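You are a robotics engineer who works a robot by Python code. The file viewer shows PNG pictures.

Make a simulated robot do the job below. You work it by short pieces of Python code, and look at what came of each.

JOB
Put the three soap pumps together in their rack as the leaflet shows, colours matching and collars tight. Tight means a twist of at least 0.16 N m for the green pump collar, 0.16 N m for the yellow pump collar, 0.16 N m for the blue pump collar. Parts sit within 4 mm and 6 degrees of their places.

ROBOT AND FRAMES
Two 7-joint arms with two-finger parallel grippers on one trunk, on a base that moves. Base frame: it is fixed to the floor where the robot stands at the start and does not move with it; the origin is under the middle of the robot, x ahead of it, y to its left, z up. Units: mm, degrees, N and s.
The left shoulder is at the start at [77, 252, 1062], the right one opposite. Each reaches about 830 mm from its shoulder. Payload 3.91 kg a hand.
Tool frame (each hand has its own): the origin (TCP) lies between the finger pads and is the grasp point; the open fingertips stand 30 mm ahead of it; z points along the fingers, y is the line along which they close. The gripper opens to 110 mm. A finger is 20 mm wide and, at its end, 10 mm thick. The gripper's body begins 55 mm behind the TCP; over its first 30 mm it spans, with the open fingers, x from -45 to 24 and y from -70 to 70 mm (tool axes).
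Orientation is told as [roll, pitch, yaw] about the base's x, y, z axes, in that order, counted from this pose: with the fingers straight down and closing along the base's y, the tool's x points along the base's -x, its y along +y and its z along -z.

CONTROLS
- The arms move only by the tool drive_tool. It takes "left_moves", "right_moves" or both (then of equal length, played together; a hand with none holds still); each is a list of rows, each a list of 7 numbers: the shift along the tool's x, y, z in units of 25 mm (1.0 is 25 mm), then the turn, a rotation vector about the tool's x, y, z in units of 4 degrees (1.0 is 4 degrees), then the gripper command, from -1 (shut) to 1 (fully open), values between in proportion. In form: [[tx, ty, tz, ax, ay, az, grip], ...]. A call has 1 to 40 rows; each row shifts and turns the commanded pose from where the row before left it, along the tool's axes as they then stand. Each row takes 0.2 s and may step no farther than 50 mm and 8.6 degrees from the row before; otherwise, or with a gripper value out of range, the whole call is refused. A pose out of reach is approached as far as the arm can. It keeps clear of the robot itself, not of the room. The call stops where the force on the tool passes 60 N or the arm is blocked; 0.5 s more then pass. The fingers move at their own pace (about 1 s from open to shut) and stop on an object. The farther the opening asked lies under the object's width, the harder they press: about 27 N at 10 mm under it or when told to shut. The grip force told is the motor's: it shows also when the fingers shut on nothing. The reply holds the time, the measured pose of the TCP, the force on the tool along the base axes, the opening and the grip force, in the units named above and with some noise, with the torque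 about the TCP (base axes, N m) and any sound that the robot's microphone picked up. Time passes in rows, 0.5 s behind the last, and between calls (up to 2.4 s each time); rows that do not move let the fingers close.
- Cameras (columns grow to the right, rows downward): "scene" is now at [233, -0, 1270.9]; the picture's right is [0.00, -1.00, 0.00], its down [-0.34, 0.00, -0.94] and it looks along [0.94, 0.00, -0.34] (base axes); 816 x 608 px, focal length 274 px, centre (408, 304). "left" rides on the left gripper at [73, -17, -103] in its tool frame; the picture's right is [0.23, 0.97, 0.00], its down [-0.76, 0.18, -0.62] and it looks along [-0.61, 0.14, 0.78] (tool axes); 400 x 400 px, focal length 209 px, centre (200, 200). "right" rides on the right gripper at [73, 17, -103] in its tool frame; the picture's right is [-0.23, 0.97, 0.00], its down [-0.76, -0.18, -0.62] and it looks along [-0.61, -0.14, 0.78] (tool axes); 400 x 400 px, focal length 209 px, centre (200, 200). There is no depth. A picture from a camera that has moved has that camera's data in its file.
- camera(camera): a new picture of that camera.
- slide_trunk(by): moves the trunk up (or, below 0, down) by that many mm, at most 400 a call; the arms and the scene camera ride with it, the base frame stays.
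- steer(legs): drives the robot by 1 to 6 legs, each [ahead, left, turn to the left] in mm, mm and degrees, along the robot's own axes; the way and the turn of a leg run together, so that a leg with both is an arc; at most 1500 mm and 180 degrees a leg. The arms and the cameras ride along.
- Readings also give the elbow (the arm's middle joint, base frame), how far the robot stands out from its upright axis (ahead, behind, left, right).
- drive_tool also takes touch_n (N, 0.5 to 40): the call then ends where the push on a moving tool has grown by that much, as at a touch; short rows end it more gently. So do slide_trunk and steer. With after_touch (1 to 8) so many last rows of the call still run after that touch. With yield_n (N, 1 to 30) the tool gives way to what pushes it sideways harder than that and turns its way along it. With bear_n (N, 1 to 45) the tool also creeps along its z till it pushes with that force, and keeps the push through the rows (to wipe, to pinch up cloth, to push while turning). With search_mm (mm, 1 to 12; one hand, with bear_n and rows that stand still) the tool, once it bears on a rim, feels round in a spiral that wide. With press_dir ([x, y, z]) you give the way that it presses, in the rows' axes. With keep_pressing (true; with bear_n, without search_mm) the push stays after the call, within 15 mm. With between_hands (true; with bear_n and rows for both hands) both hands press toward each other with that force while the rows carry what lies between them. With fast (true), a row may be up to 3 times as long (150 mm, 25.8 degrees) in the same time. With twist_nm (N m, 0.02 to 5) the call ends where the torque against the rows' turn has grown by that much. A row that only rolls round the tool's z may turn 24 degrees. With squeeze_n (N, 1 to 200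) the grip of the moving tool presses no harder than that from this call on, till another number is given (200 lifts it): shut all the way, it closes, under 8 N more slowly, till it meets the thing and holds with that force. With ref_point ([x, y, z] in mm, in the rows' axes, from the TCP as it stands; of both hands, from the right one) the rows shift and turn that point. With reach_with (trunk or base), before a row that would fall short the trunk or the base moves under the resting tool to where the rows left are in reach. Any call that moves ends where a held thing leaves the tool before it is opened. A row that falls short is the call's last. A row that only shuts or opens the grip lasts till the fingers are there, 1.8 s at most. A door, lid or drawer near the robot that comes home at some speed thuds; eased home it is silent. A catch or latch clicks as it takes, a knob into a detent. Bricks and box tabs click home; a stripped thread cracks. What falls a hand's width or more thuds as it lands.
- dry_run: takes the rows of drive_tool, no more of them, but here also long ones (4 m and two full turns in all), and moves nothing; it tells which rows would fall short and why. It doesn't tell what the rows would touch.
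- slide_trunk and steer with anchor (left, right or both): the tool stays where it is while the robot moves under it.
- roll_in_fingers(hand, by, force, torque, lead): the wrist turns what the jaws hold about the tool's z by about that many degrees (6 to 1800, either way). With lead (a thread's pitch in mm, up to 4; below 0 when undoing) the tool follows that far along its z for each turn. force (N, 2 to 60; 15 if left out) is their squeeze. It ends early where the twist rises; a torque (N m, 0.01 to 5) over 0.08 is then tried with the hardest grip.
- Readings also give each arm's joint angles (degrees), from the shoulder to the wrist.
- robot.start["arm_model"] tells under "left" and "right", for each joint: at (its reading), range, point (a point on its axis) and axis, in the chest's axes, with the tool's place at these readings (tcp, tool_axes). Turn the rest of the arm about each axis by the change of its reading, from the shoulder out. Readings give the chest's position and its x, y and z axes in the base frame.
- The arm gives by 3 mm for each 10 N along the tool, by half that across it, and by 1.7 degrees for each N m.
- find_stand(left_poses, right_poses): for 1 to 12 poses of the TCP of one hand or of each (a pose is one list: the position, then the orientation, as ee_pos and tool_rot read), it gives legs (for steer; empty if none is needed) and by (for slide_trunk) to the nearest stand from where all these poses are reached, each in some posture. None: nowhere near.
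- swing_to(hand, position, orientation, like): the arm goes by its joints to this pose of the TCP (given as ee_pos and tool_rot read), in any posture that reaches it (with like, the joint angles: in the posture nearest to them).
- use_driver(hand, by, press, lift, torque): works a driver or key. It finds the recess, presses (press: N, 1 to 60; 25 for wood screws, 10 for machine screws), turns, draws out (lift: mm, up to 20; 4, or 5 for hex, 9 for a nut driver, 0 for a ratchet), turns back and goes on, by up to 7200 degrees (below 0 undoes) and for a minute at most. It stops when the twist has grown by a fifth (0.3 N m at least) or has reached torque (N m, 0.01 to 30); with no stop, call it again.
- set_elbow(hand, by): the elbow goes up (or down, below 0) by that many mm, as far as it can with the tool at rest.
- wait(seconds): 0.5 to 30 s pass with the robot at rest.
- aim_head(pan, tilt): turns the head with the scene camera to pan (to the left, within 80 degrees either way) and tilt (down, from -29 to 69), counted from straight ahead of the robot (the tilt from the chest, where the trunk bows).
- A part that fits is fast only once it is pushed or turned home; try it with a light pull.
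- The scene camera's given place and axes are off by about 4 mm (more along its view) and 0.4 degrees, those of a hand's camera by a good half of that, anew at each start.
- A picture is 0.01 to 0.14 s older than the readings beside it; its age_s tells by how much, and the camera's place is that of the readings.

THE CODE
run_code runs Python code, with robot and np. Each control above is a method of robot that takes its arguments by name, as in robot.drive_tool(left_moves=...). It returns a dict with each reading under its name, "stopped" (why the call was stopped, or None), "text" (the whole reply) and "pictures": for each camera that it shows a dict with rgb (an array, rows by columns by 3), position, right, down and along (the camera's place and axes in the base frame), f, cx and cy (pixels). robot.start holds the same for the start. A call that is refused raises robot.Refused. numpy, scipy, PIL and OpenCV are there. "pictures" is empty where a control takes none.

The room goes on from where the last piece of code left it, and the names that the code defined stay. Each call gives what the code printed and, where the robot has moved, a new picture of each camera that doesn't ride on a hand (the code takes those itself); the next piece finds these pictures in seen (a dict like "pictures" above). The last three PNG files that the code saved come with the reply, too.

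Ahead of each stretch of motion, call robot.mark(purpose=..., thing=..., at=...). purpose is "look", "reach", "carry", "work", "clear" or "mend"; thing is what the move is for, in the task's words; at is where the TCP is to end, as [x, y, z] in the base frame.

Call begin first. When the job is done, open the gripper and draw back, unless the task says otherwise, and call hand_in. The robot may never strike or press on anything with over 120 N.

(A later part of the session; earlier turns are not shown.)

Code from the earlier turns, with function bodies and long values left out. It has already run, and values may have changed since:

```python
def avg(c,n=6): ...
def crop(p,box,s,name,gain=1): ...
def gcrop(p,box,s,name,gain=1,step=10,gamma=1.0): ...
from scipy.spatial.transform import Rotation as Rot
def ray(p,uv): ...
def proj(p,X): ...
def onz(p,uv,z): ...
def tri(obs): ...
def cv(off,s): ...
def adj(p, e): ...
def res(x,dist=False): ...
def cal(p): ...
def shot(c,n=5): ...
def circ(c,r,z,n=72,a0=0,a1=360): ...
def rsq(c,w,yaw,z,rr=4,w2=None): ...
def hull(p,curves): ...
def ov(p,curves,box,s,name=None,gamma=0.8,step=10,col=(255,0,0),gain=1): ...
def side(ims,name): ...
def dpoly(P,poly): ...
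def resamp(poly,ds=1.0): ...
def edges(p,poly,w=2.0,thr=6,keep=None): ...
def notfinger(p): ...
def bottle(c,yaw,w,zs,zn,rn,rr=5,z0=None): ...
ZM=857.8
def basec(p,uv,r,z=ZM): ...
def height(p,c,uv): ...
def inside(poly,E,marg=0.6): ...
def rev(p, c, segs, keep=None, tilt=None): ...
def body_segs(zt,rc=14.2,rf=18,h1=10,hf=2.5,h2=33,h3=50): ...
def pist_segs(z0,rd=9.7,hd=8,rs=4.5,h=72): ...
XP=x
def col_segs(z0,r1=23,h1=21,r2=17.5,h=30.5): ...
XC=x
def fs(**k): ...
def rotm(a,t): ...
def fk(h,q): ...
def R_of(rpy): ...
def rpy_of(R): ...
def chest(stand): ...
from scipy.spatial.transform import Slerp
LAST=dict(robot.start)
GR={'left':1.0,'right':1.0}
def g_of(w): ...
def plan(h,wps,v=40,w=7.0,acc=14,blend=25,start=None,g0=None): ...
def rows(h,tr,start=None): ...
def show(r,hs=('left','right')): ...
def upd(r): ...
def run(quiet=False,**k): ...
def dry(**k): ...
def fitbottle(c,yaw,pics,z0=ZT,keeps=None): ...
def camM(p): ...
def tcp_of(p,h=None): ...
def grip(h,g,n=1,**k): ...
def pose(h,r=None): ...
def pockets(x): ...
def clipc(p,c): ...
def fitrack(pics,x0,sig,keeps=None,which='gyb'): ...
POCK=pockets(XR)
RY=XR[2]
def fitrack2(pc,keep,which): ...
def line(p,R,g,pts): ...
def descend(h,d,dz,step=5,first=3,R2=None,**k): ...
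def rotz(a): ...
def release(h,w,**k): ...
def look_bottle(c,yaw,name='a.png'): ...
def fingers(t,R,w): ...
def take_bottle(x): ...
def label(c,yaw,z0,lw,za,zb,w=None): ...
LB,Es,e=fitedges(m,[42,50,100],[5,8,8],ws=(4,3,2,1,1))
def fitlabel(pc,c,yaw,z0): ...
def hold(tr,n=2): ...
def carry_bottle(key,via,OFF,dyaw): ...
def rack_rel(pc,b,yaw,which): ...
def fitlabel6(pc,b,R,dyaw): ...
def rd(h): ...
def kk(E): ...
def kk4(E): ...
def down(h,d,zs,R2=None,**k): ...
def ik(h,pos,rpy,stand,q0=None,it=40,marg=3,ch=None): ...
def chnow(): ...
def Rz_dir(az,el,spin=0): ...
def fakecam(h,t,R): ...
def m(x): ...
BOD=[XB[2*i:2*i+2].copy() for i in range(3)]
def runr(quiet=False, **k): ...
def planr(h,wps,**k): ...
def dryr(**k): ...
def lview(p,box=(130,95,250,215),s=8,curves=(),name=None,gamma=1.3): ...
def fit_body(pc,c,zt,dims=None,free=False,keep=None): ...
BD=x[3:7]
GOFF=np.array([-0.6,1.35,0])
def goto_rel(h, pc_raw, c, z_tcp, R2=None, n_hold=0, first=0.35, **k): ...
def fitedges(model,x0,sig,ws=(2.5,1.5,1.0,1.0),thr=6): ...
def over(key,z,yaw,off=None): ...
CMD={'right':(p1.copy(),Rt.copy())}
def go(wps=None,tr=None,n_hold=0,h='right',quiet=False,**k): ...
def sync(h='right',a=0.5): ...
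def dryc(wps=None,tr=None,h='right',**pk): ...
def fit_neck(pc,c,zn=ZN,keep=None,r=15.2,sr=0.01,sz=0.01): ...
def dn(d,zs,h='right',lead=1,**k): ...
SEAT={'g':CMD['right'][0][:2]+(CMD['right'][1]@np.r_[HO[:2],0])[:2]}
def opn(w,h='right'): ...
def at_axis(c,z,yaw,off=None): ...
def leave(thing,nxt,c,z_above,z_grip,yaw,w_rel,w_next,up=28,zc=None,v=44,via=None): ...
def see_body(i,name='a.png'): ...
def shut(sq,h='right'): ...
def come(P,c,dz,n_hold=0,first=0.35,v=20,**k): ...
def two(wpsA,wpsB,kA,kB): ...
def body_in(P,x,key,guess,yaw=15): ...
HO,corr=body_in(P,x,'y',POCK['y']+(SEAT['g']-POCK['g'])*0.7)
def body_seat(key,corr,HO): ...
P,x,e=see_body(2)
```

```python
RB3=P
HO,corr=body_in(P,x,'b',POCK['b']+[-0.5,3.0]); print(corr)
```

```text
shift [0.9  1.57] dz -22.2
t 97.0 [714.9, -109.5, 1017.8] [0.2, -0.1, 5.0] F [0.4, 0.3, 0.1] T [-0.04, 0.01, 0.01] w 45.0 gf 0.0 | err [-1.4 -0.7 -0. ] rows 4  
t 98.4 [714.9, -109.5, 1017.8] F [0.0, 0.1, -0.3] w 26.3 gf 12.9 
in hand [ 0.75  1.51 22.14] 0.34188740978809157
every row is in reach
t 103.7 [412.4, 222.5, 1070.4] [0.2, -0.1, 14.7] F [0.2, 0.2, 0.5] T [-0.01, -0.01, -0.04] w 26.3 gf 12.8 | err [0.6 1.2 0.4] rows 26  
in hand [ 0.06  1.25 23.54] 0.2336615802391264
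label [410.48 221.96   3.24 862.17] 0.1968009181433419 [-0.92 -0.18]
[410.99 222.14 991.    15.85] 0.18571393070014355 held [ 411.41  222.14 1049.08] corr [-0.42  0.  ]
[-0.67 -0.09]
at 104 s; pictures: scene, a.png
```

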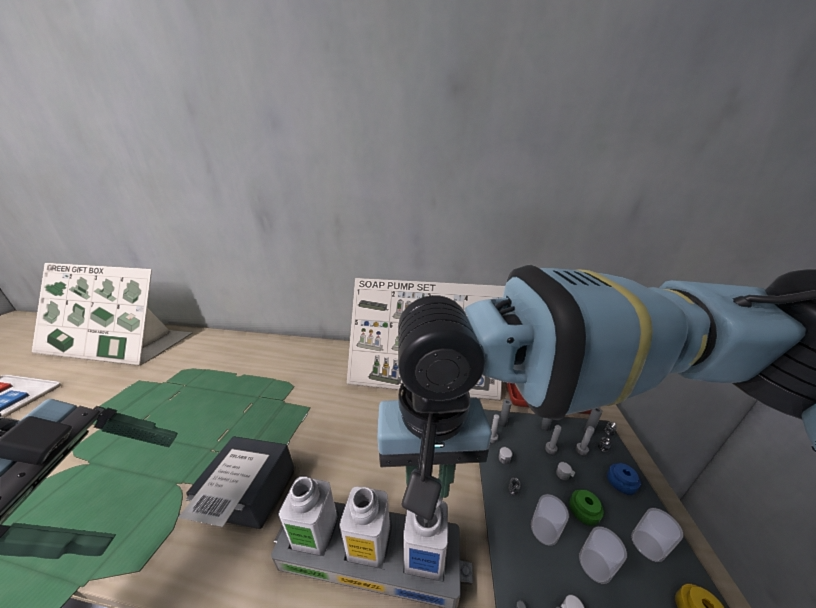

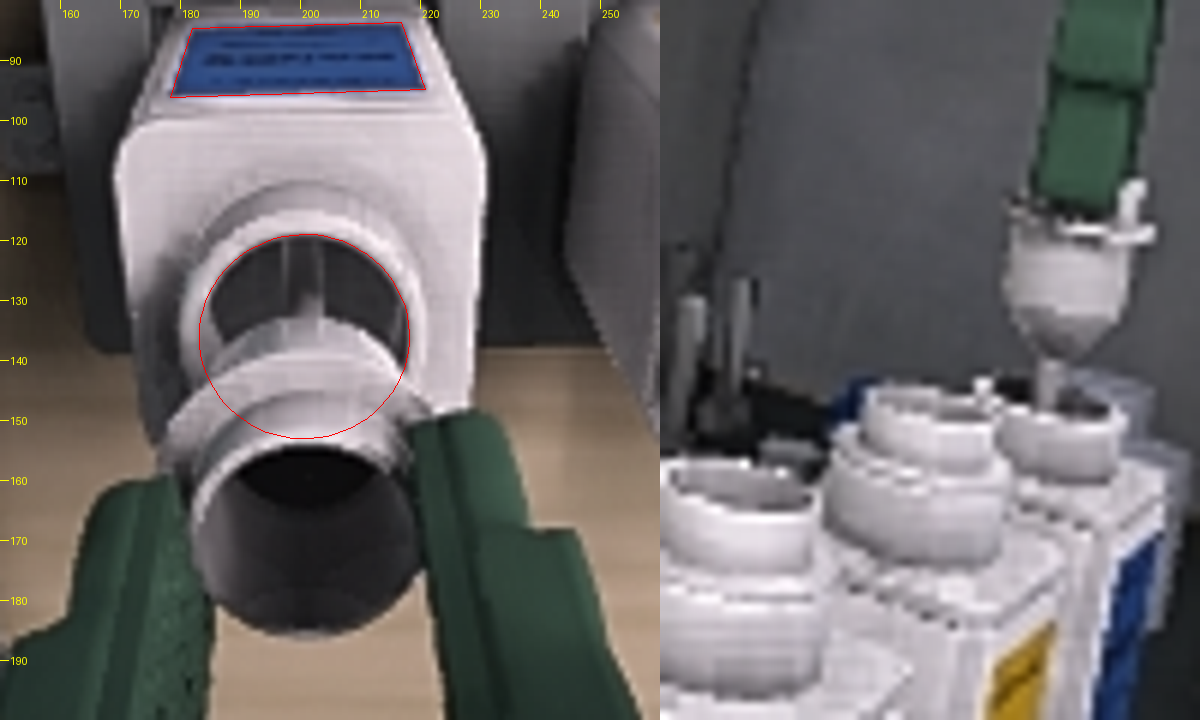

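```python
HO=np.array([0.2,1.3,23.3]); body_seat('b',corr+[-0.4,0],HO)
PIS=[XP[2*i:2*i+2].copy() for i in range(3)]
def leave(thing,nxt,c,z_above,z_grip,yaw,w_rel,w_next,up=28,out=70,zin=25,v=44,n_hold=2,via=None):
    p,R=CMD['right']
    robot.mark(purpose='clear',thing=thing,at=list(p+[0,0,up]))
    if w_rel: opn(w_rel)
    q,Rt=at_axis(c,z_above,yaw)
    robot.mark(purpose='reach',thing=nxt,at=list(np.r_[q[:2],z_grip]))
    u=(q-p)[:2]; D=np.linalg.norm(u); u/=D
    sl=Slerp([0,1],Rot.from_matrix(np.array([R,Rt])))
    wps=[(p+[0,0,up],R),(p+np.r_[u*out,up],sl(min(out/(D-20),1)).as_matrix())]+(via or [])+[(np.r_[q[:2]-u*20,z_above+zin],Rt,g_of(w_next)),(q,Rt,g_of(w_next))]
    tr=plan('right',wps,start=CMD['right'],v=v,blend=min(up*0.6,22)); d=dryc(tr=tr)
    assert 'every row' in d,d
    return go(tr=tr,n_hold=n_hold)
leave('pump body','piston',PIS[0]+[1,1.5],972,940,15,44,30)
P=shot('right');Pc=cal(P); t,R=tcp_of(P); print(t)
cur=[q[1] for q in rev(Pc,PIS[0]+[1,1.5],pist_segs(ZM,*XP[6:10]))]
ov(Pc,cur,(130,80,270,220),7,'a.png',step=20,gamma=1.0)
```

```text
t 106.9 [411.3, 222.5, 1027.2] [0.2, -0.1, 14.7] F [-0.6, 0.8, -0.2] T [-0.04, -0.03, 0.0] w 26.3 gf 13.2 | err [0.6 1.3 7.4] rows 13 stopped in row 13 (right hand): the force on the tool changed by as much as was asked; the 
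   sank 43.2 of 50.200000000000045 CMD [ 410.74  221.18 1026.8 ]
SEAT [410.21 222.38] [-0.98  2.85]
t 110.4 [652.1, 104.1, 971.0] [0.3, -0.2, 15.1] F [0.0, -0.3, -0.1] T [-0.01, 0.0, 0.03] w 30.4 gf 0.1 | err [-0.1 -0.8 -1. ] rows 13  
[652.57 102.6  972.08]
at 110 s; pictures: scene, b.png, a.png
```

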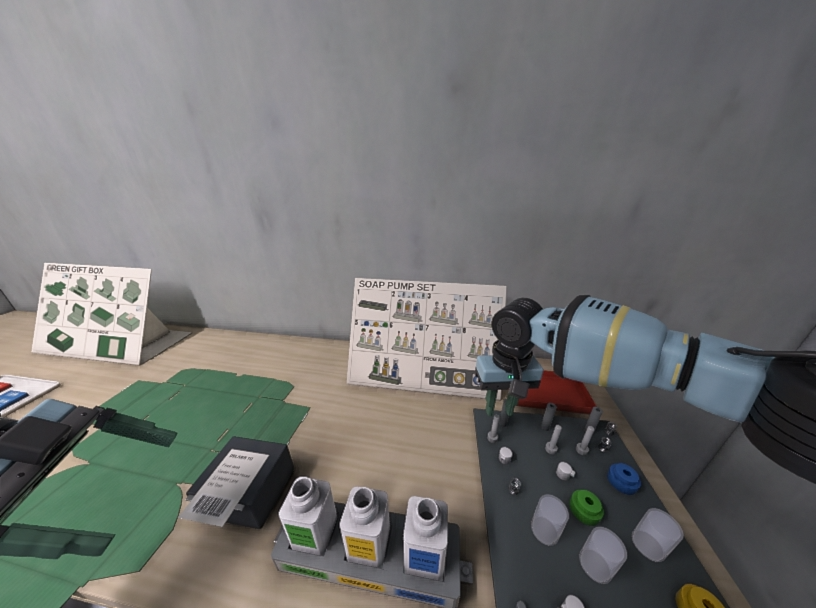

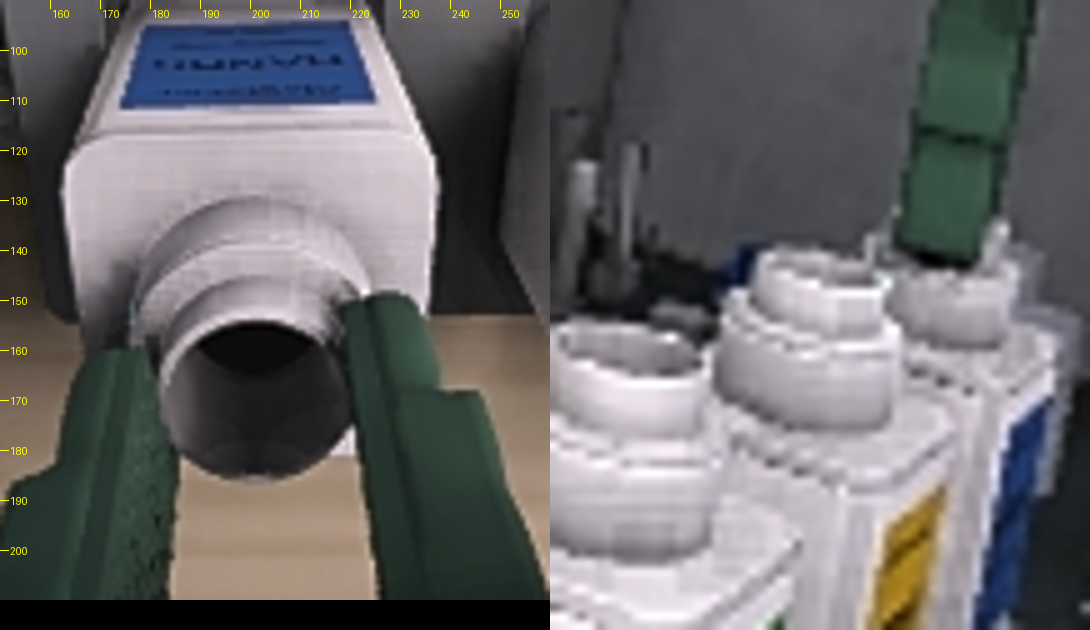

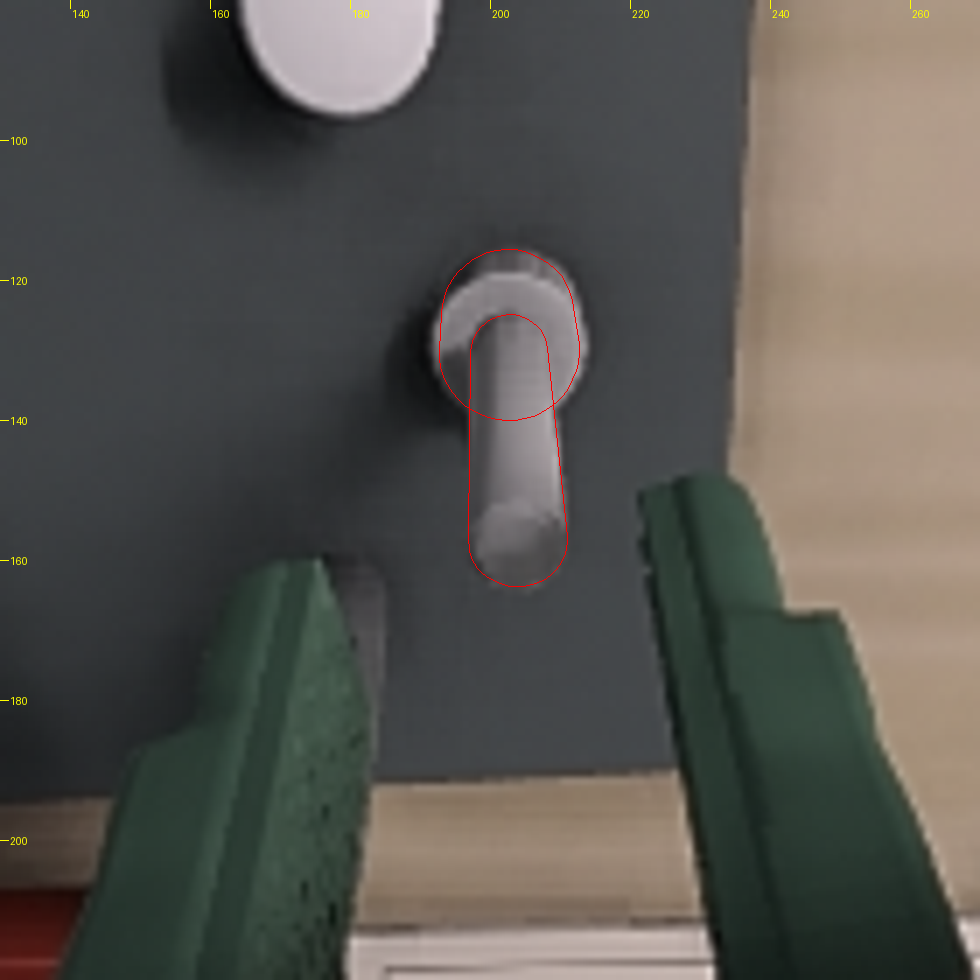

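```python
PD=np.array([11.0,14,5.3,71.5])
def fit_pist(pc,c,z0,dims=None,free=False,sz=0.7):
    nfk=notfinger(pc); d0=PD if dims is None else dims
    def m(x):
        rd_,hd,rs,h=x[3:7]; c=x[:2]; z=x[2]
        Hs=hull(pc,[circ(c,rs,z+hd),circ(c,rs,z+h)])
        return [(pc,proj(pc,circ(c,rd_,z+hd)),lambda E:nfk(E)&~inside(Hs,E,1.2)),(pc,Hs,nfk)]
    x,Es,e=fitedges(m,np.r_[c[:2],z0,d0],[4,4,0.01 if free else sz]+([2,.01,2,2] if free else [.01]*4),ws=(3,2,1.5,1,1),thr=4)
    return x,e,[q[1] for q in m(x)]
x,e,cur=fit_pist(Pc,PIS[0]+[1,1.5],ZM+0.6,free=True); print(x,e,x[:2]-(t+R@GOFF)[:2]); PD=x[3:7]
ov(Pc,cur,(180,105,230,175),12,'a.png',step=20,gamma=0.8)
```

```text
[651.85 106.29 858.4   10.81  14.     5.48  73.08] 0.169869582856078 [-0.95  2.23]
at 110 s; pictures: a.png
```

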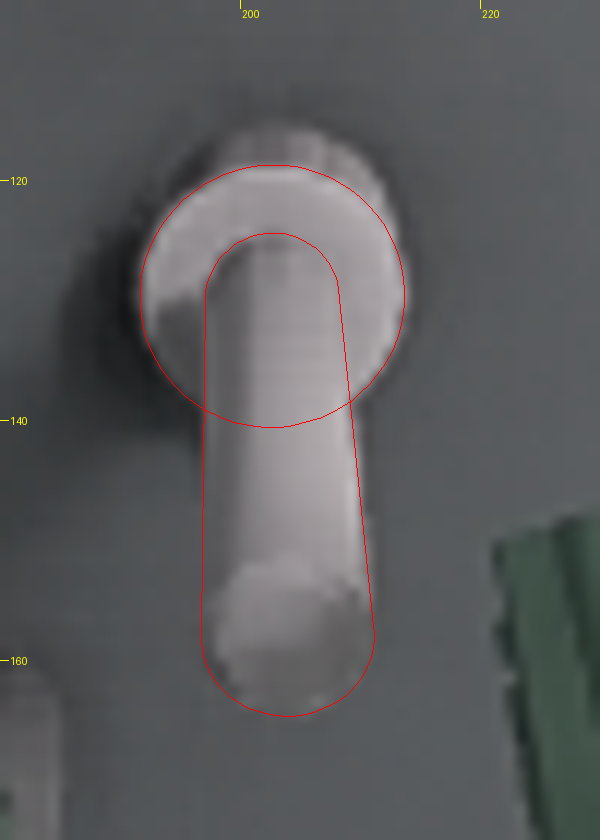

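```python
ZB=1003.5
def fit_cup(pc,c,keep=None,zt=ZB,sz=0.01):
    nfk=notfinger(pc); kf=(lambda E:nfk(E)&keep(E)) if keep else nfk
    m=lambda x:[(pc,proj(pc,circ(x[:2],BD[0],x[2])),kf)]
    x,Es,e=fitedges(m,np.r_[c[:2],zt],[4,4,sz],ws=(2,1.2,1,1),thr=5)
    return x,e,[q[1] for q in m(x)]
def carry(thing,key,HO,z_hover,z_end,yaw=15,lift=85,zc=None,guess=None,back=60,n_hold=2,via=None):
    robot.mark(purpose='carry',thing=thing,at=list(np.r_[POCK[key],z_end]))
    p,Rc=CMD['right']; p1,Rt=at_axis(SEAT[key] if guess is None else guess,z_hover,yaw,HO)
    zc=z_hover+14 if zc is None else zc
    u=(p-p1)[:2]; u/=np.linalg.norm(u)
    wps=[(p+[0,0,lift],Rc)]+(via or [(np.r_[p1[:2]+u*(back+30),zc],Rt)])+[(np.r_[p1[:2]+u*4,zc],Rt),(p1,Rt)]
    tr=plan('right',wps,start=CMD['right'],v=42,blend=18); d=dryc(tr=tr); assert 'every row' in d,d
    return go(tr=tr,n_hold=n_hold)
def pist_in(P,x,key):
    t,R=tcp_of(P); come(P,x,940-LAST['right_ee_pos'][2]); r=shut(15); assert 7<r['right_width']<12
    zt=r['right_ee_pos'][2]
    Q=shot('right');Qc=cal(Q); t,R=tcp_of(Q)
    xb,e,cur=fit_pist(Qc,(t+R@GOFF)[:2],t[2]-(zt-ZM),sz=0.01); HO=R.T@(xb[:3]-t); print('in hand',HO,e); assert abs(HO[0]+0.6)<2.5
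    im1=ov(Qc,cur,(165,110,240,200),6,None,gamma=0.9)
    carry('piston',key,HO,ZB+6+HO[2],ZB-28+HO[2])
    Q=shot('right');Qc=cal(Q); t,R=tcp_of(Q); Lc=cal(shot('left')); dzc=t[2]-LAST['right_ee_pos'][2]
    hb=t+R@HO; xb,e,cur0=fit_pist(Qc,hb[:2],hb[2],sz=0.01); print('in hand',R.T@(xb[:3]-t),e)
    H=hull(Qc,[circ(hb,9.8,hb[2]),circ(hb,11,hb[2]+14)])
    xl,e=fitlabel(Qc,POCK[key]+[-0.5,2],RY,861.9+dzc*0.7); print('label',xl,e,xl[:2]-hb[:2])
    xn,e,cur=fit_cup(Qc,xl[:2]+0.4,keep=lambda E:~inside(H,E,1.0),zt=ZB+dzc*0.7); print('cup',xn,e,'held',hb,'corr',xn[:2]-hb[:2])
    side([im1,ov(Qc,cur+cur0[:1]+[label(xl[:2],xl[2],xl[3],*LB)],(165,80,240,170),8,None,gamma=1.1),lview(Lc,(140,115,215,195),8)],'a.png')
    return HO,xn[:2]-hb[:2],xl[:2]+0.3-hb[:2]
HO,c1,c2=pist_in(P,x,'g')
```

```text
shift [-0.95  2.23] dz -31.0
t 111.5 [652.3, 108.1, 941.5] [0.3, -0.2, 15.1] F [0.2, -0.1, -0.6] T [0.01, -0.01, -0.02] w 30.4 gf 0.0 | err [1.1 1.  0.5] rows 4  
t 113.0 [651.7, 106.6, 941.4] F [0.9, 0.1, 0.9] w 10.0 gf 16.1 
in hand [ 0.31  0.99 83.61] 0.18560059919136435
t 116.5 [401.2, 396.4, 1093.8] [0.2, 0.1, 14.9] F [-0.8, 0.3, -0.9] T [-0.01, 0.02, 0.01] w 9.9 gf 15.8 | err [-0.1  0.   0.7] rows 17  
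in hand [ 0.21  1.2  83.61] 0.20500910649568688
label [402.53 396.92   3.6  862.3 ] 0.1883377820167001 [1.11 0.21]
cup [ 402.7   397.27 1003.44] 0.1992383940333201 held [ 401.43  396.7  1010.12] corr [1.27 0.57]
at 117 s; pictures: scene, a.png
```

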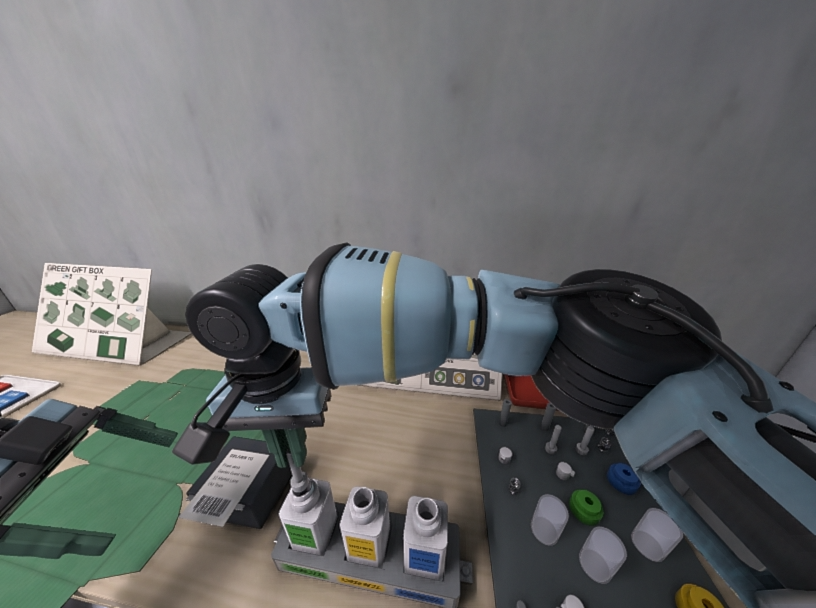

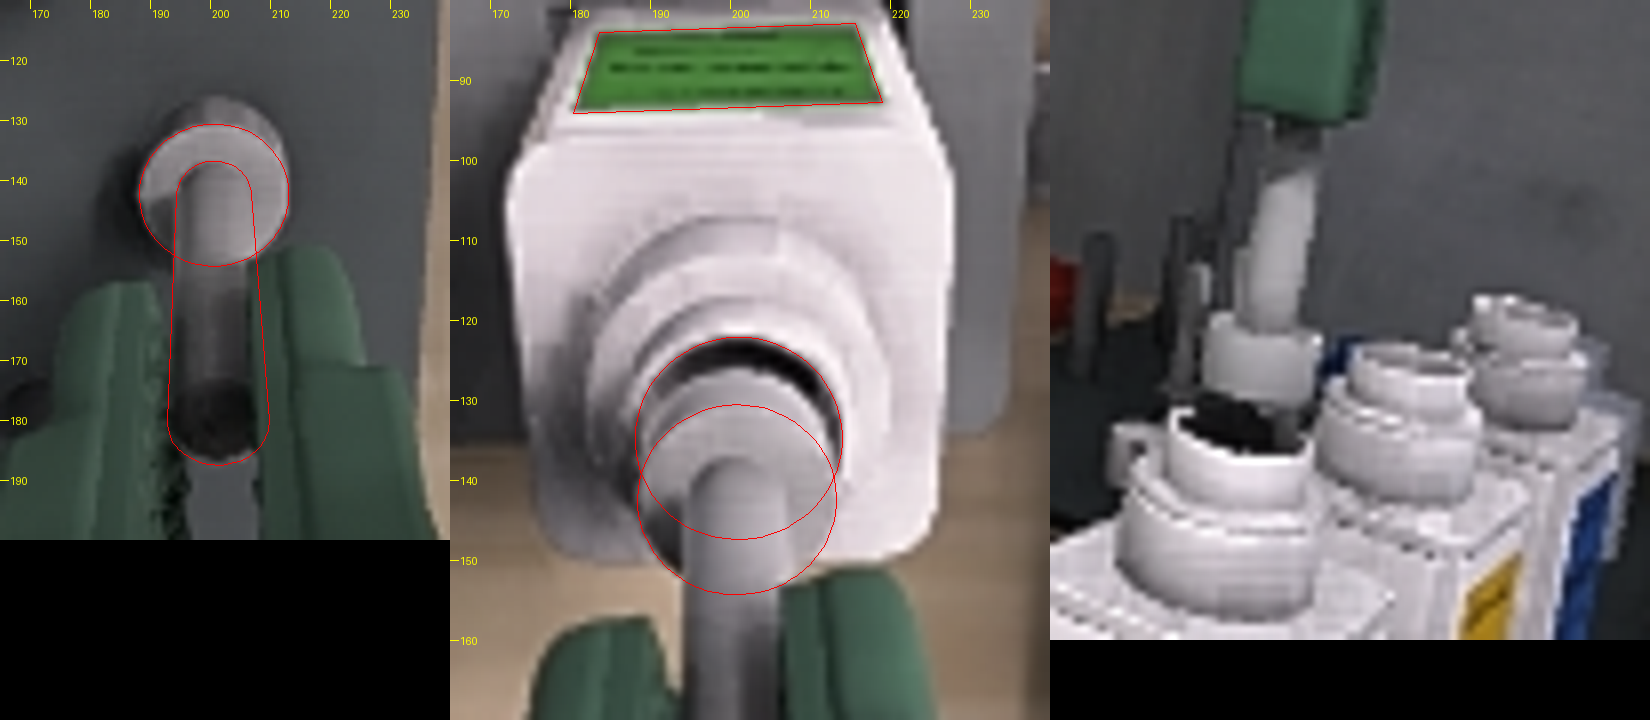

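```python
def views(box=(150,90,260,210),lbox=(140,105,215,195),name='a.png'):
    Qc=cal(shot('right'));Lc=cal(shot('left'))
    side([gcrop(Qc,box,6,None,gamma=1.1),lview(Lc,lbox,8)],name); return Qc,Lc
r=dn([1.25,0.45],[1.5,4,7,11,16,21,26,30,33,36,39,42],touch_n=5)
print('piston bottom',r['right_ee_pos'][2]-HO[2])
views();
```

```text
t 119.5 [404.6, 397.5, 1057.6] [0.3, 0.1, 14.9] F [0.4, -0.8, 0.0] T [-0.03, 0.0, 0.02] w 9.9 gf 15.2 | err [2.1 0.7 6.5] rows 12 stopped in row 12 (right hand): the force on the tool changed by as much as was asked; the 
   sank 36.2 of 42 CMD [ 402.53  396.85 1056.91]
piston bottom 973.9947844698859
at 119 s; pictures: scene, a.png
```

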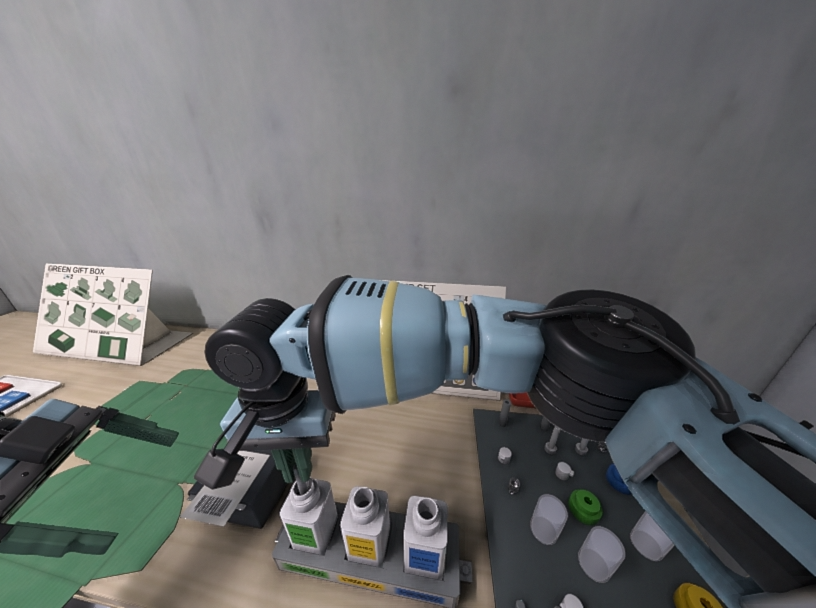

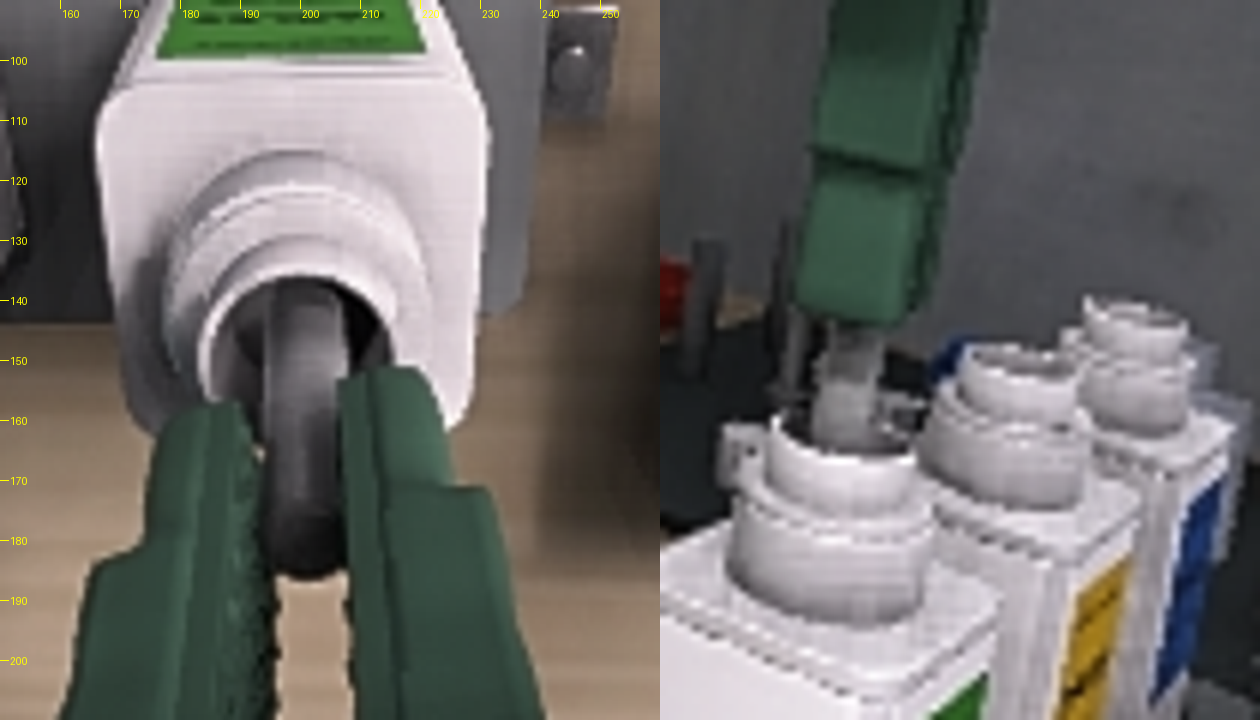

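```python
def see_pist(i,name='a.png'):
    P=shot('right');Pc=cal(P); t,R=tcp_of(P); dzc=t[2]-LAST['right_ee_pos'][2]
    x,e,cur=fit_pist(Pc,PIS[i]+[0.5,1.3],ZM+0.7*dzc); print('fit',x[:3],e,'tcp',t,'d',x[:2]-(t+R@GOFF)[:2])
    ov(Pc,cur,(100,40,300,220),4,name,step=20,gamma=0.9); return P,x,e
leave('piston','piston',PIS[1]+[0.5,2.5],972,940,12,26,30,up=30)
P,x,e=see_pist(1)
```

```text
t 123.7 [649.8, -16.3, 970.3] [0.0, -0.3, 11.7] F [-0.4, -0.1, -0.2] T [-0.05, 0.04, -0.01] w 29.5 gf 0.1 | err [-0.4 -2.6 -1.7] rows 18  
fit [649.63 -15.29 858.31] 0.17910534836160996 tcp [649.26 -18.25 972.26] d [0.06 1.52]
at 124 s; pictures: scene, a.png
```

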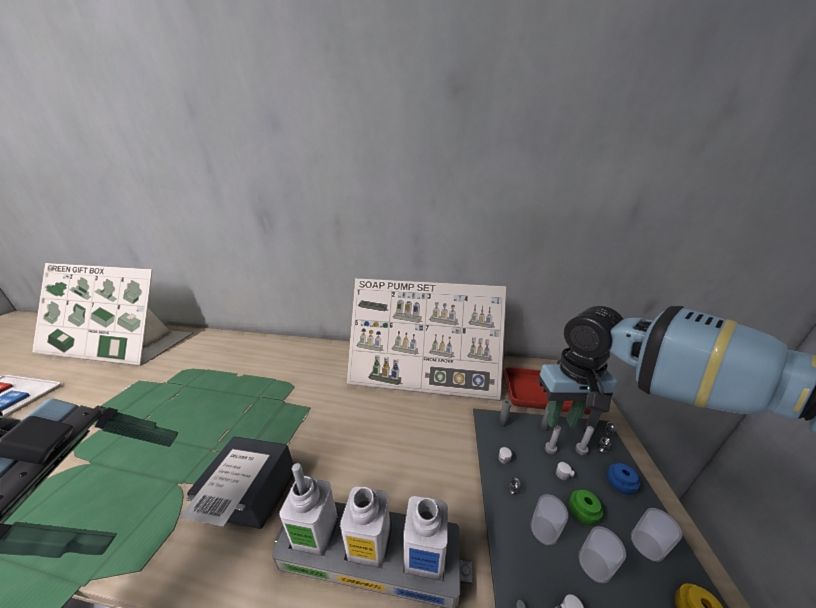

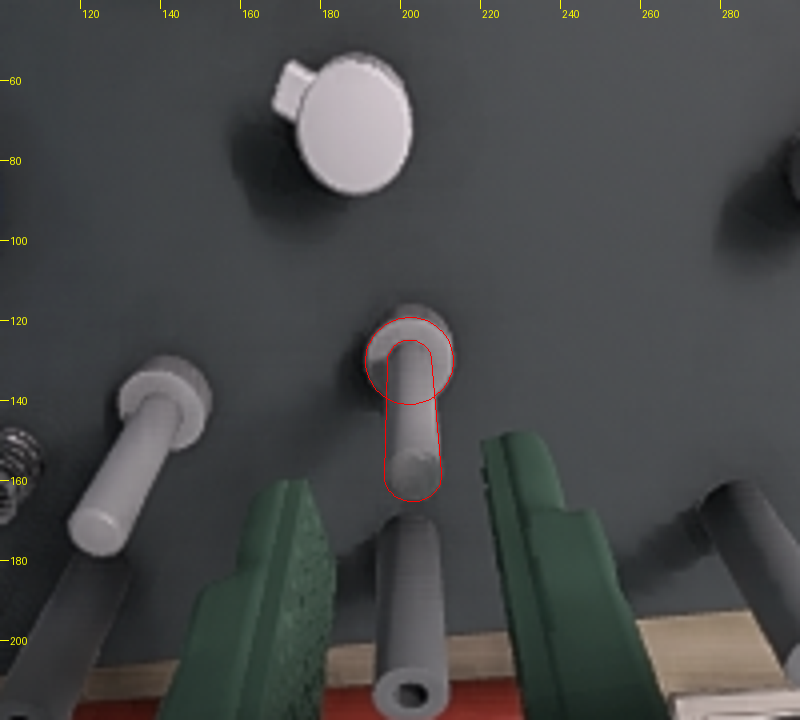

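```python
RP2=P
HO,c1,c2=pist_in(P,x,'y')
```

```text
shift [0.06 1.52] dz -30.3
t 124.9 [648.7, -13.8, 940.9] [0.0, -0.3, 11.7] F [0.7, 0.3, -0.3] T [-0.01, -0.02, 0.02] w 29.5 gf 0.0 | err [-1.5 -1.6 -0.8] rows 4  
t 126.3 [648.7, -13.7, 940.8] F [-0.1, -0.2, 0.8] w 9.9 gf 14.1 
in hand [-0.05  1.19 83.  ] 0.197180940481
t 130.0 [407.6, 308.4, 1093.4] [0.2, -0.1, 14.9] F [0.5, 1.4, -0.6] T [-0.04, -0.02, -0.01] w 9.9 gf 14.8 | err [ 1.4 -0.1  0.9] rows 18  
in hand [ 0.12  1.25 83.  ] 0.35683405384184247
label [406.1  308.12   3.25 862.31] 0.20015869210227624 [-0.66 -0.64]
cup [ 406.31  308.95 1002.97] 0.1867896414501761 held [ 406.76  308.76 1009.65] corr [-0.45  0.2 ]
at 130 s; pictures: scene, a.png
```

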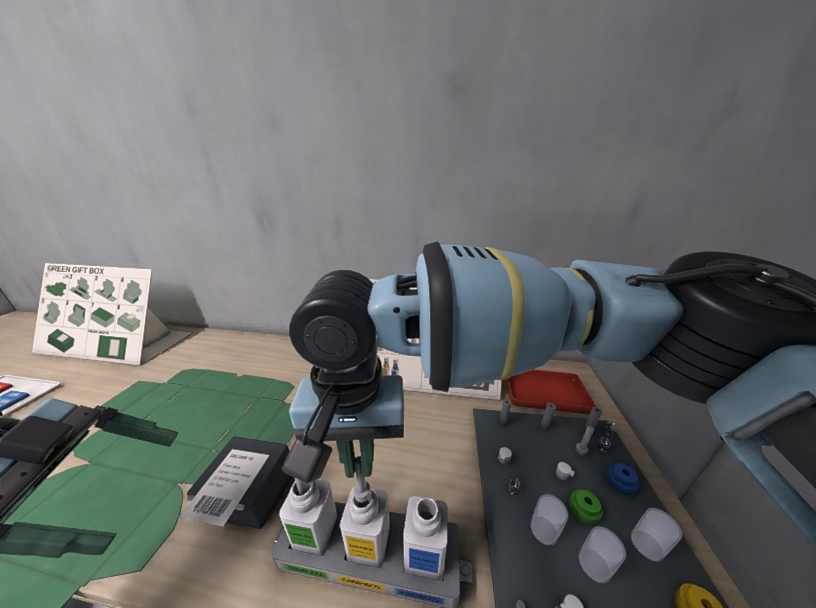

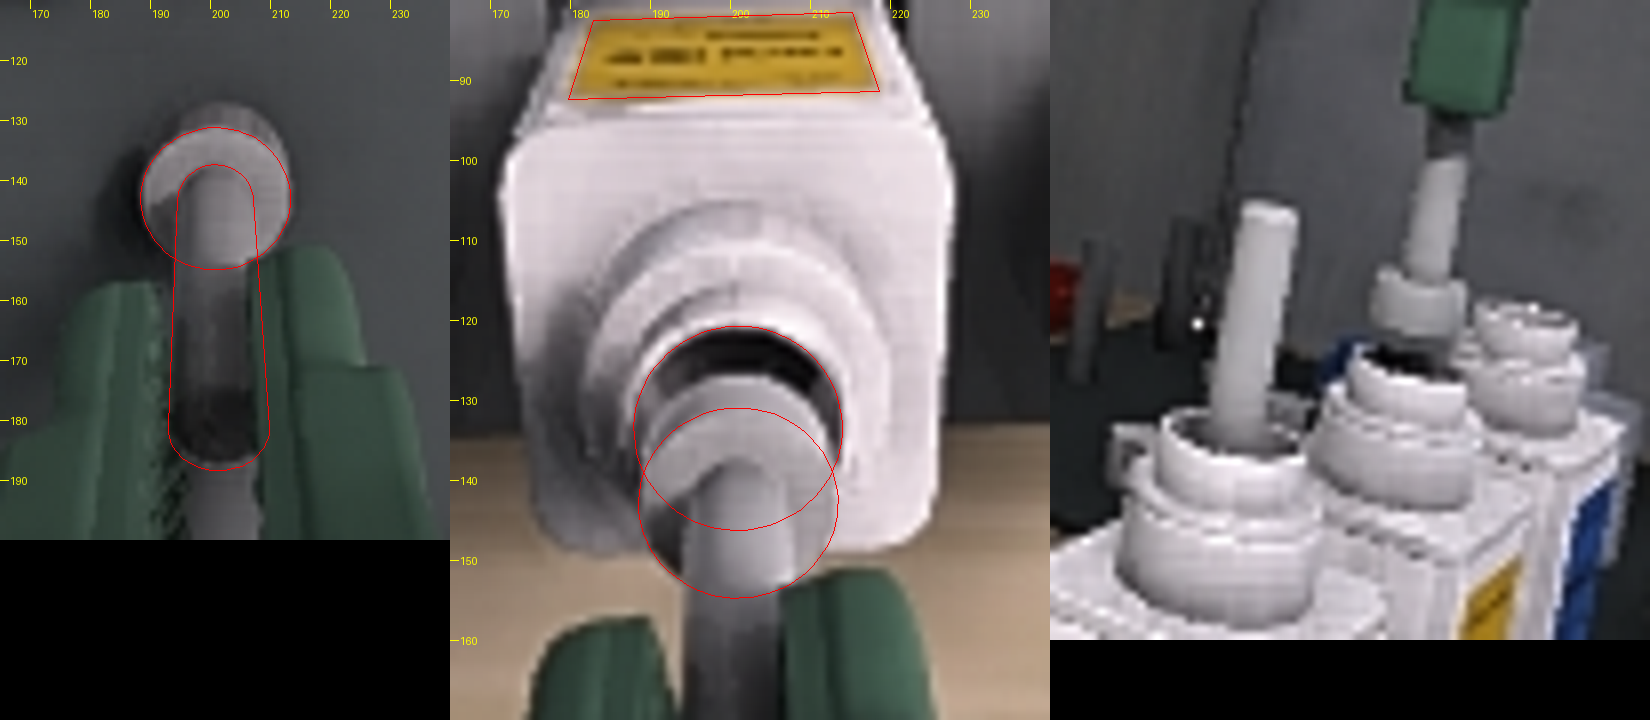

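```python
def pist_seat(c1,HO):
    r=dn(c1,[1.5,4,7,11,16,21,26,30,33,36,39,42],touch_n=5); zb=r['right_ee_pos'][2]-HO[2]; print('piston bottom',zb)
    views(name='b.png'); assert r['stopped'] and abs(zb-974)<2.5
pist_seat(c1,HO)
leave('piston','piston',PIS[2]+[1.5,3],972,940,10,26,30,up=30)
P,x,e=see_pist(2)
```

```text
t 132.9 [406.4, 309.5, 1056.8] [0.2, -0.1, 14.9] F [0.1, -0.4, 1.0] T [0.0, -0.03, 0.02] w 9.9 gf 14.3 | err [0.6 0.8 6.3] rows 12 stopped in row 12 (right hand): the force on the tool changed by as much as was asked; the 
   sank 36.6 of 42 CMD [ 405.75  308.68 1055.9 ]
piston bottom 973.7967377836547
t 137.0 [660.5, -76.5, 973.0] [0.0, 0.1, 9.7] F [0.2, -0.1, -0.6] T [0.0, -0.02, 0.0] w 29.1 gf 0.1 | err [-1.1  0.5  1. ] rows 17  
fit [660.79 -78.4  857.73] 0.18884866360874492 tcp [661.32 -78.68 972.61] d [-0.9  -1.15]
at 137 s; pictures: scene, b.png, a.png
```

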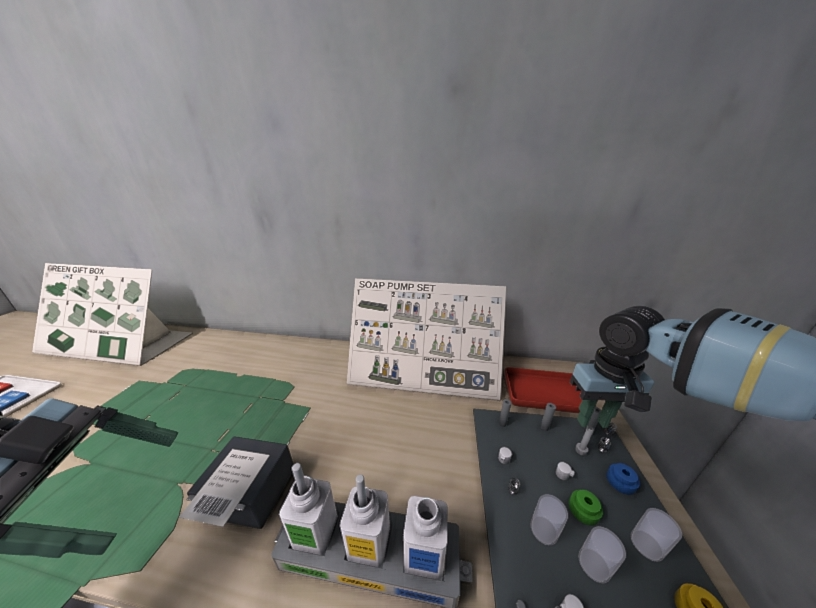

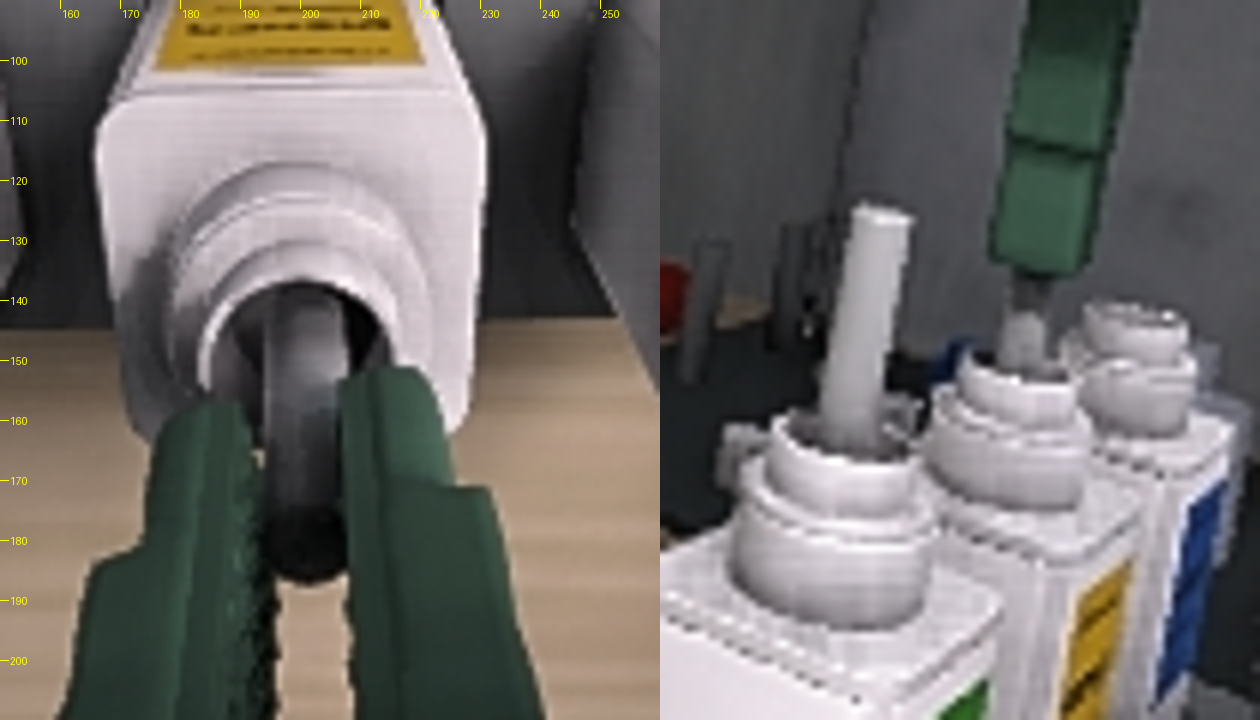

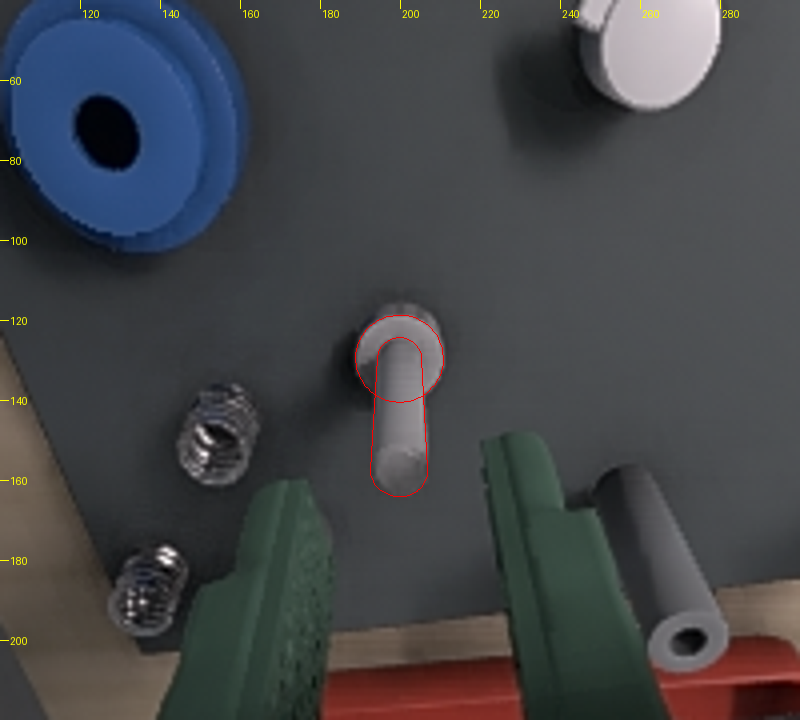

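```python
RP3=P
HO,c1,c2=pist_in(P,x,'b')
```

```text
shift [-0.9  -1.15] dz -33.0
t 138.4 [658.9, -78.4, 939.2] [-0.1, 0.0, 9.7] F [0.5, 0.7, 0.0] T [0.03, 0.01, -0.01] w 29.1 gf 0.0 | err [-1.8 -0.3  0.2] rows 5  
t 140.0 [658.9, -78.4, 939.1] F [-0.6, 0.2, 0.4] w 9.8 gf 16.2 
in hand [-0.21  1.48 81.3 ] 0.213349156013643
t 143.5 [410.6, 220.1, 1090.5] [0.1, -0.2, 14.7] F [-0.1, 0.0, 0.7] T [0.0, -0.04, 0.0] w 9.7 gf 15.9 | err [ 0.2 -0.8 -0.3] rows 17  
in hand [-0.07  1.49 81.3 ] 0.3638590680927335
label [411.57 221.21   3.15 862.06] 0.18459407950006268 [1.39 0.61]
cup [ 411.63  221.52 1003.35] 0.17811484276849623 held [ 410.18  220.6  1008.99] corr [1.45 0.92]
at 144 s; pictures: scene, a.png
```

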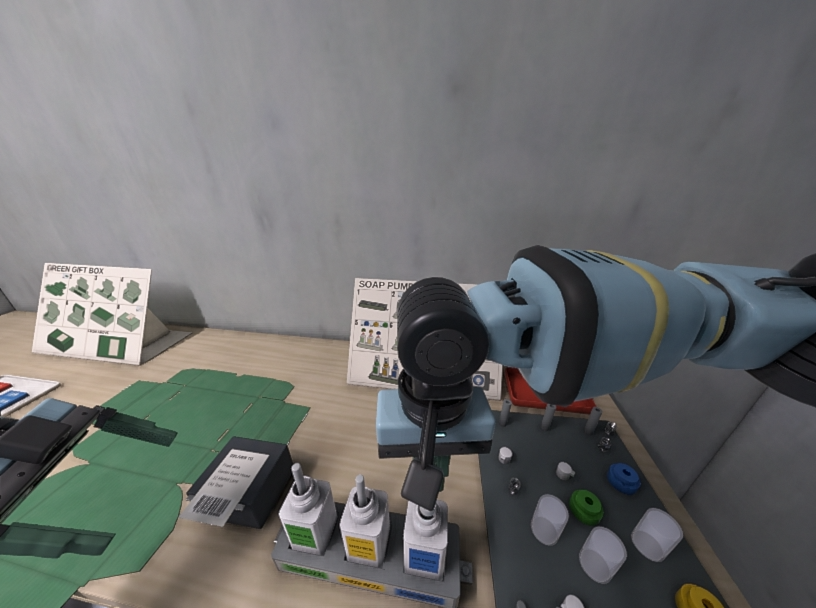

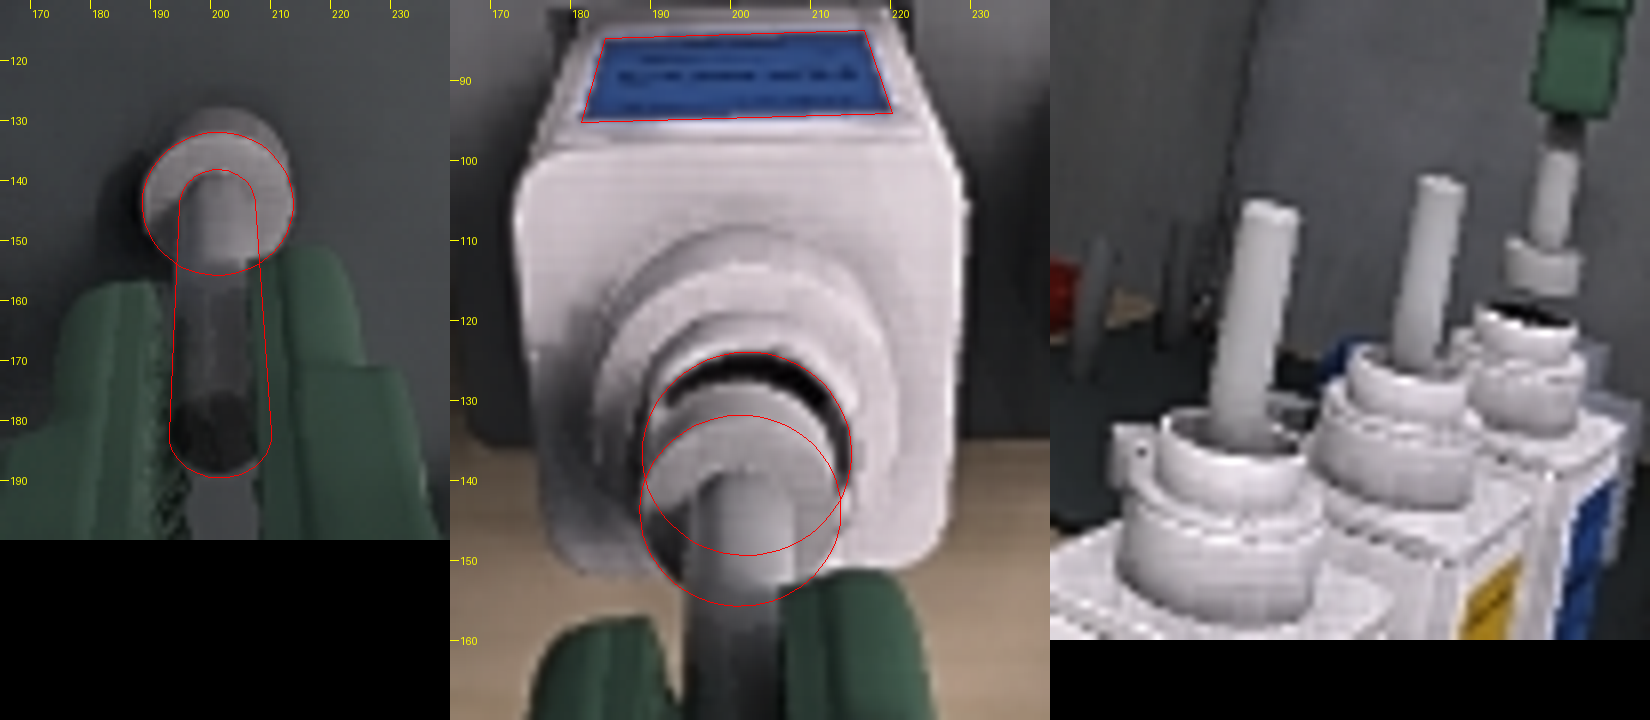

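```python
pist_seat(c1,HO)
COL={'g':XC[0:2].copy(),'y':XC[2:4].copy(),'b':XC[4:6].copy()}
leave('piston','green pump collar',COL['g']+[1,1.5],928,892,12,26,64,up=30,out=50,zin=48)
CD=np.array([23.25,21.9,18.1,30.1,6.1])
def fit_col(pc,c,z0,free=False,sz=0.7,keep=None):
    a=pc['rgb'].astype(float); m_=((a[...,1]>a[...,0]*1.15+2)&(a[...,2]>a[...,0]*1.0)&(a[...,1]>a[...,2]*1.05))
    nfk=notfinger(pc); kf=(lambda E:nfk(E)&keep(E)) if keep else nfk
    def m(x):
        r1,h1,r2,h,rh=x[3:8]; c=x[:2]; z=x[2]
        Hb=hull(pc,[circ(c,r2,z+h1),circ(c,r2,z+h)])
        return [(pc,proj(pc,circ(c,rh,z+h)),None),(pc,proj(pc,circ(c,r2,z+h)),kf),(pc,hull(pc,[circ(c,r1,z),circ(c,r1,z+h1)]),lambda E:kf(E)&~inside(Hb,E,1))]
    x,Es,e=fitedges(m,np.r_[c[:2],z0,CD],[4,4,0.01 if free else sz]+([1,1,1,1,1] if free else [.01]*5),ws=(3,2,1.5,1,1),thr=3)
    return x,e,[q[1] for q in m(x)]
P=shot('right');Pc=cal(P); t,R=tcp_of(P); dzc=t[2]-LAST['right_ee_pos'][2]
x,e,cur=fit_col(Pc,COL['g']+[0.5,1],ZM+0.7*dzc,free=True); print(x,e,t,x[:2]-(t+R@GOFF)[:2])
ov(Pc,cur,(110,70,290,220),6,'a.png',step=20,gamma=0.8)
```

```text
t 146.4 [411.4, 222.1, 1054.7] [0.1, -0.2, 14.7] F [0.5, 0.3, 0.4] T [-0.03, 0.0, -0.01] w 9.7 gf 15.7 | err [-0.4  0.3  5.9] rows 12 stopped in row 12 (right hand): the force on the tool changed by as much as was asked; the 
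   sank 35.8 of 42 CMD [ 411.84  221.82 1055.  ]
piston bottom 973.3994475687737
t 149.9 [538.5, -44.0, 926.8] [0.2, 0.1, 11.7] F [0.1, 0.0, -0.1] T [-0.01, 0.02, 0.01] w 63.8 gf 0.1 | err [-0.6  0.8 -1.2] rows 14  
[540.08 -44.12 857.45  23.89  18.31  18.14  28.94   6.59] 0.19255896172497222 [539.56 -44.46 926.3 ] [ 0.2 -1.1]
at 150 s; pictures: scene, b.png, a.png
```

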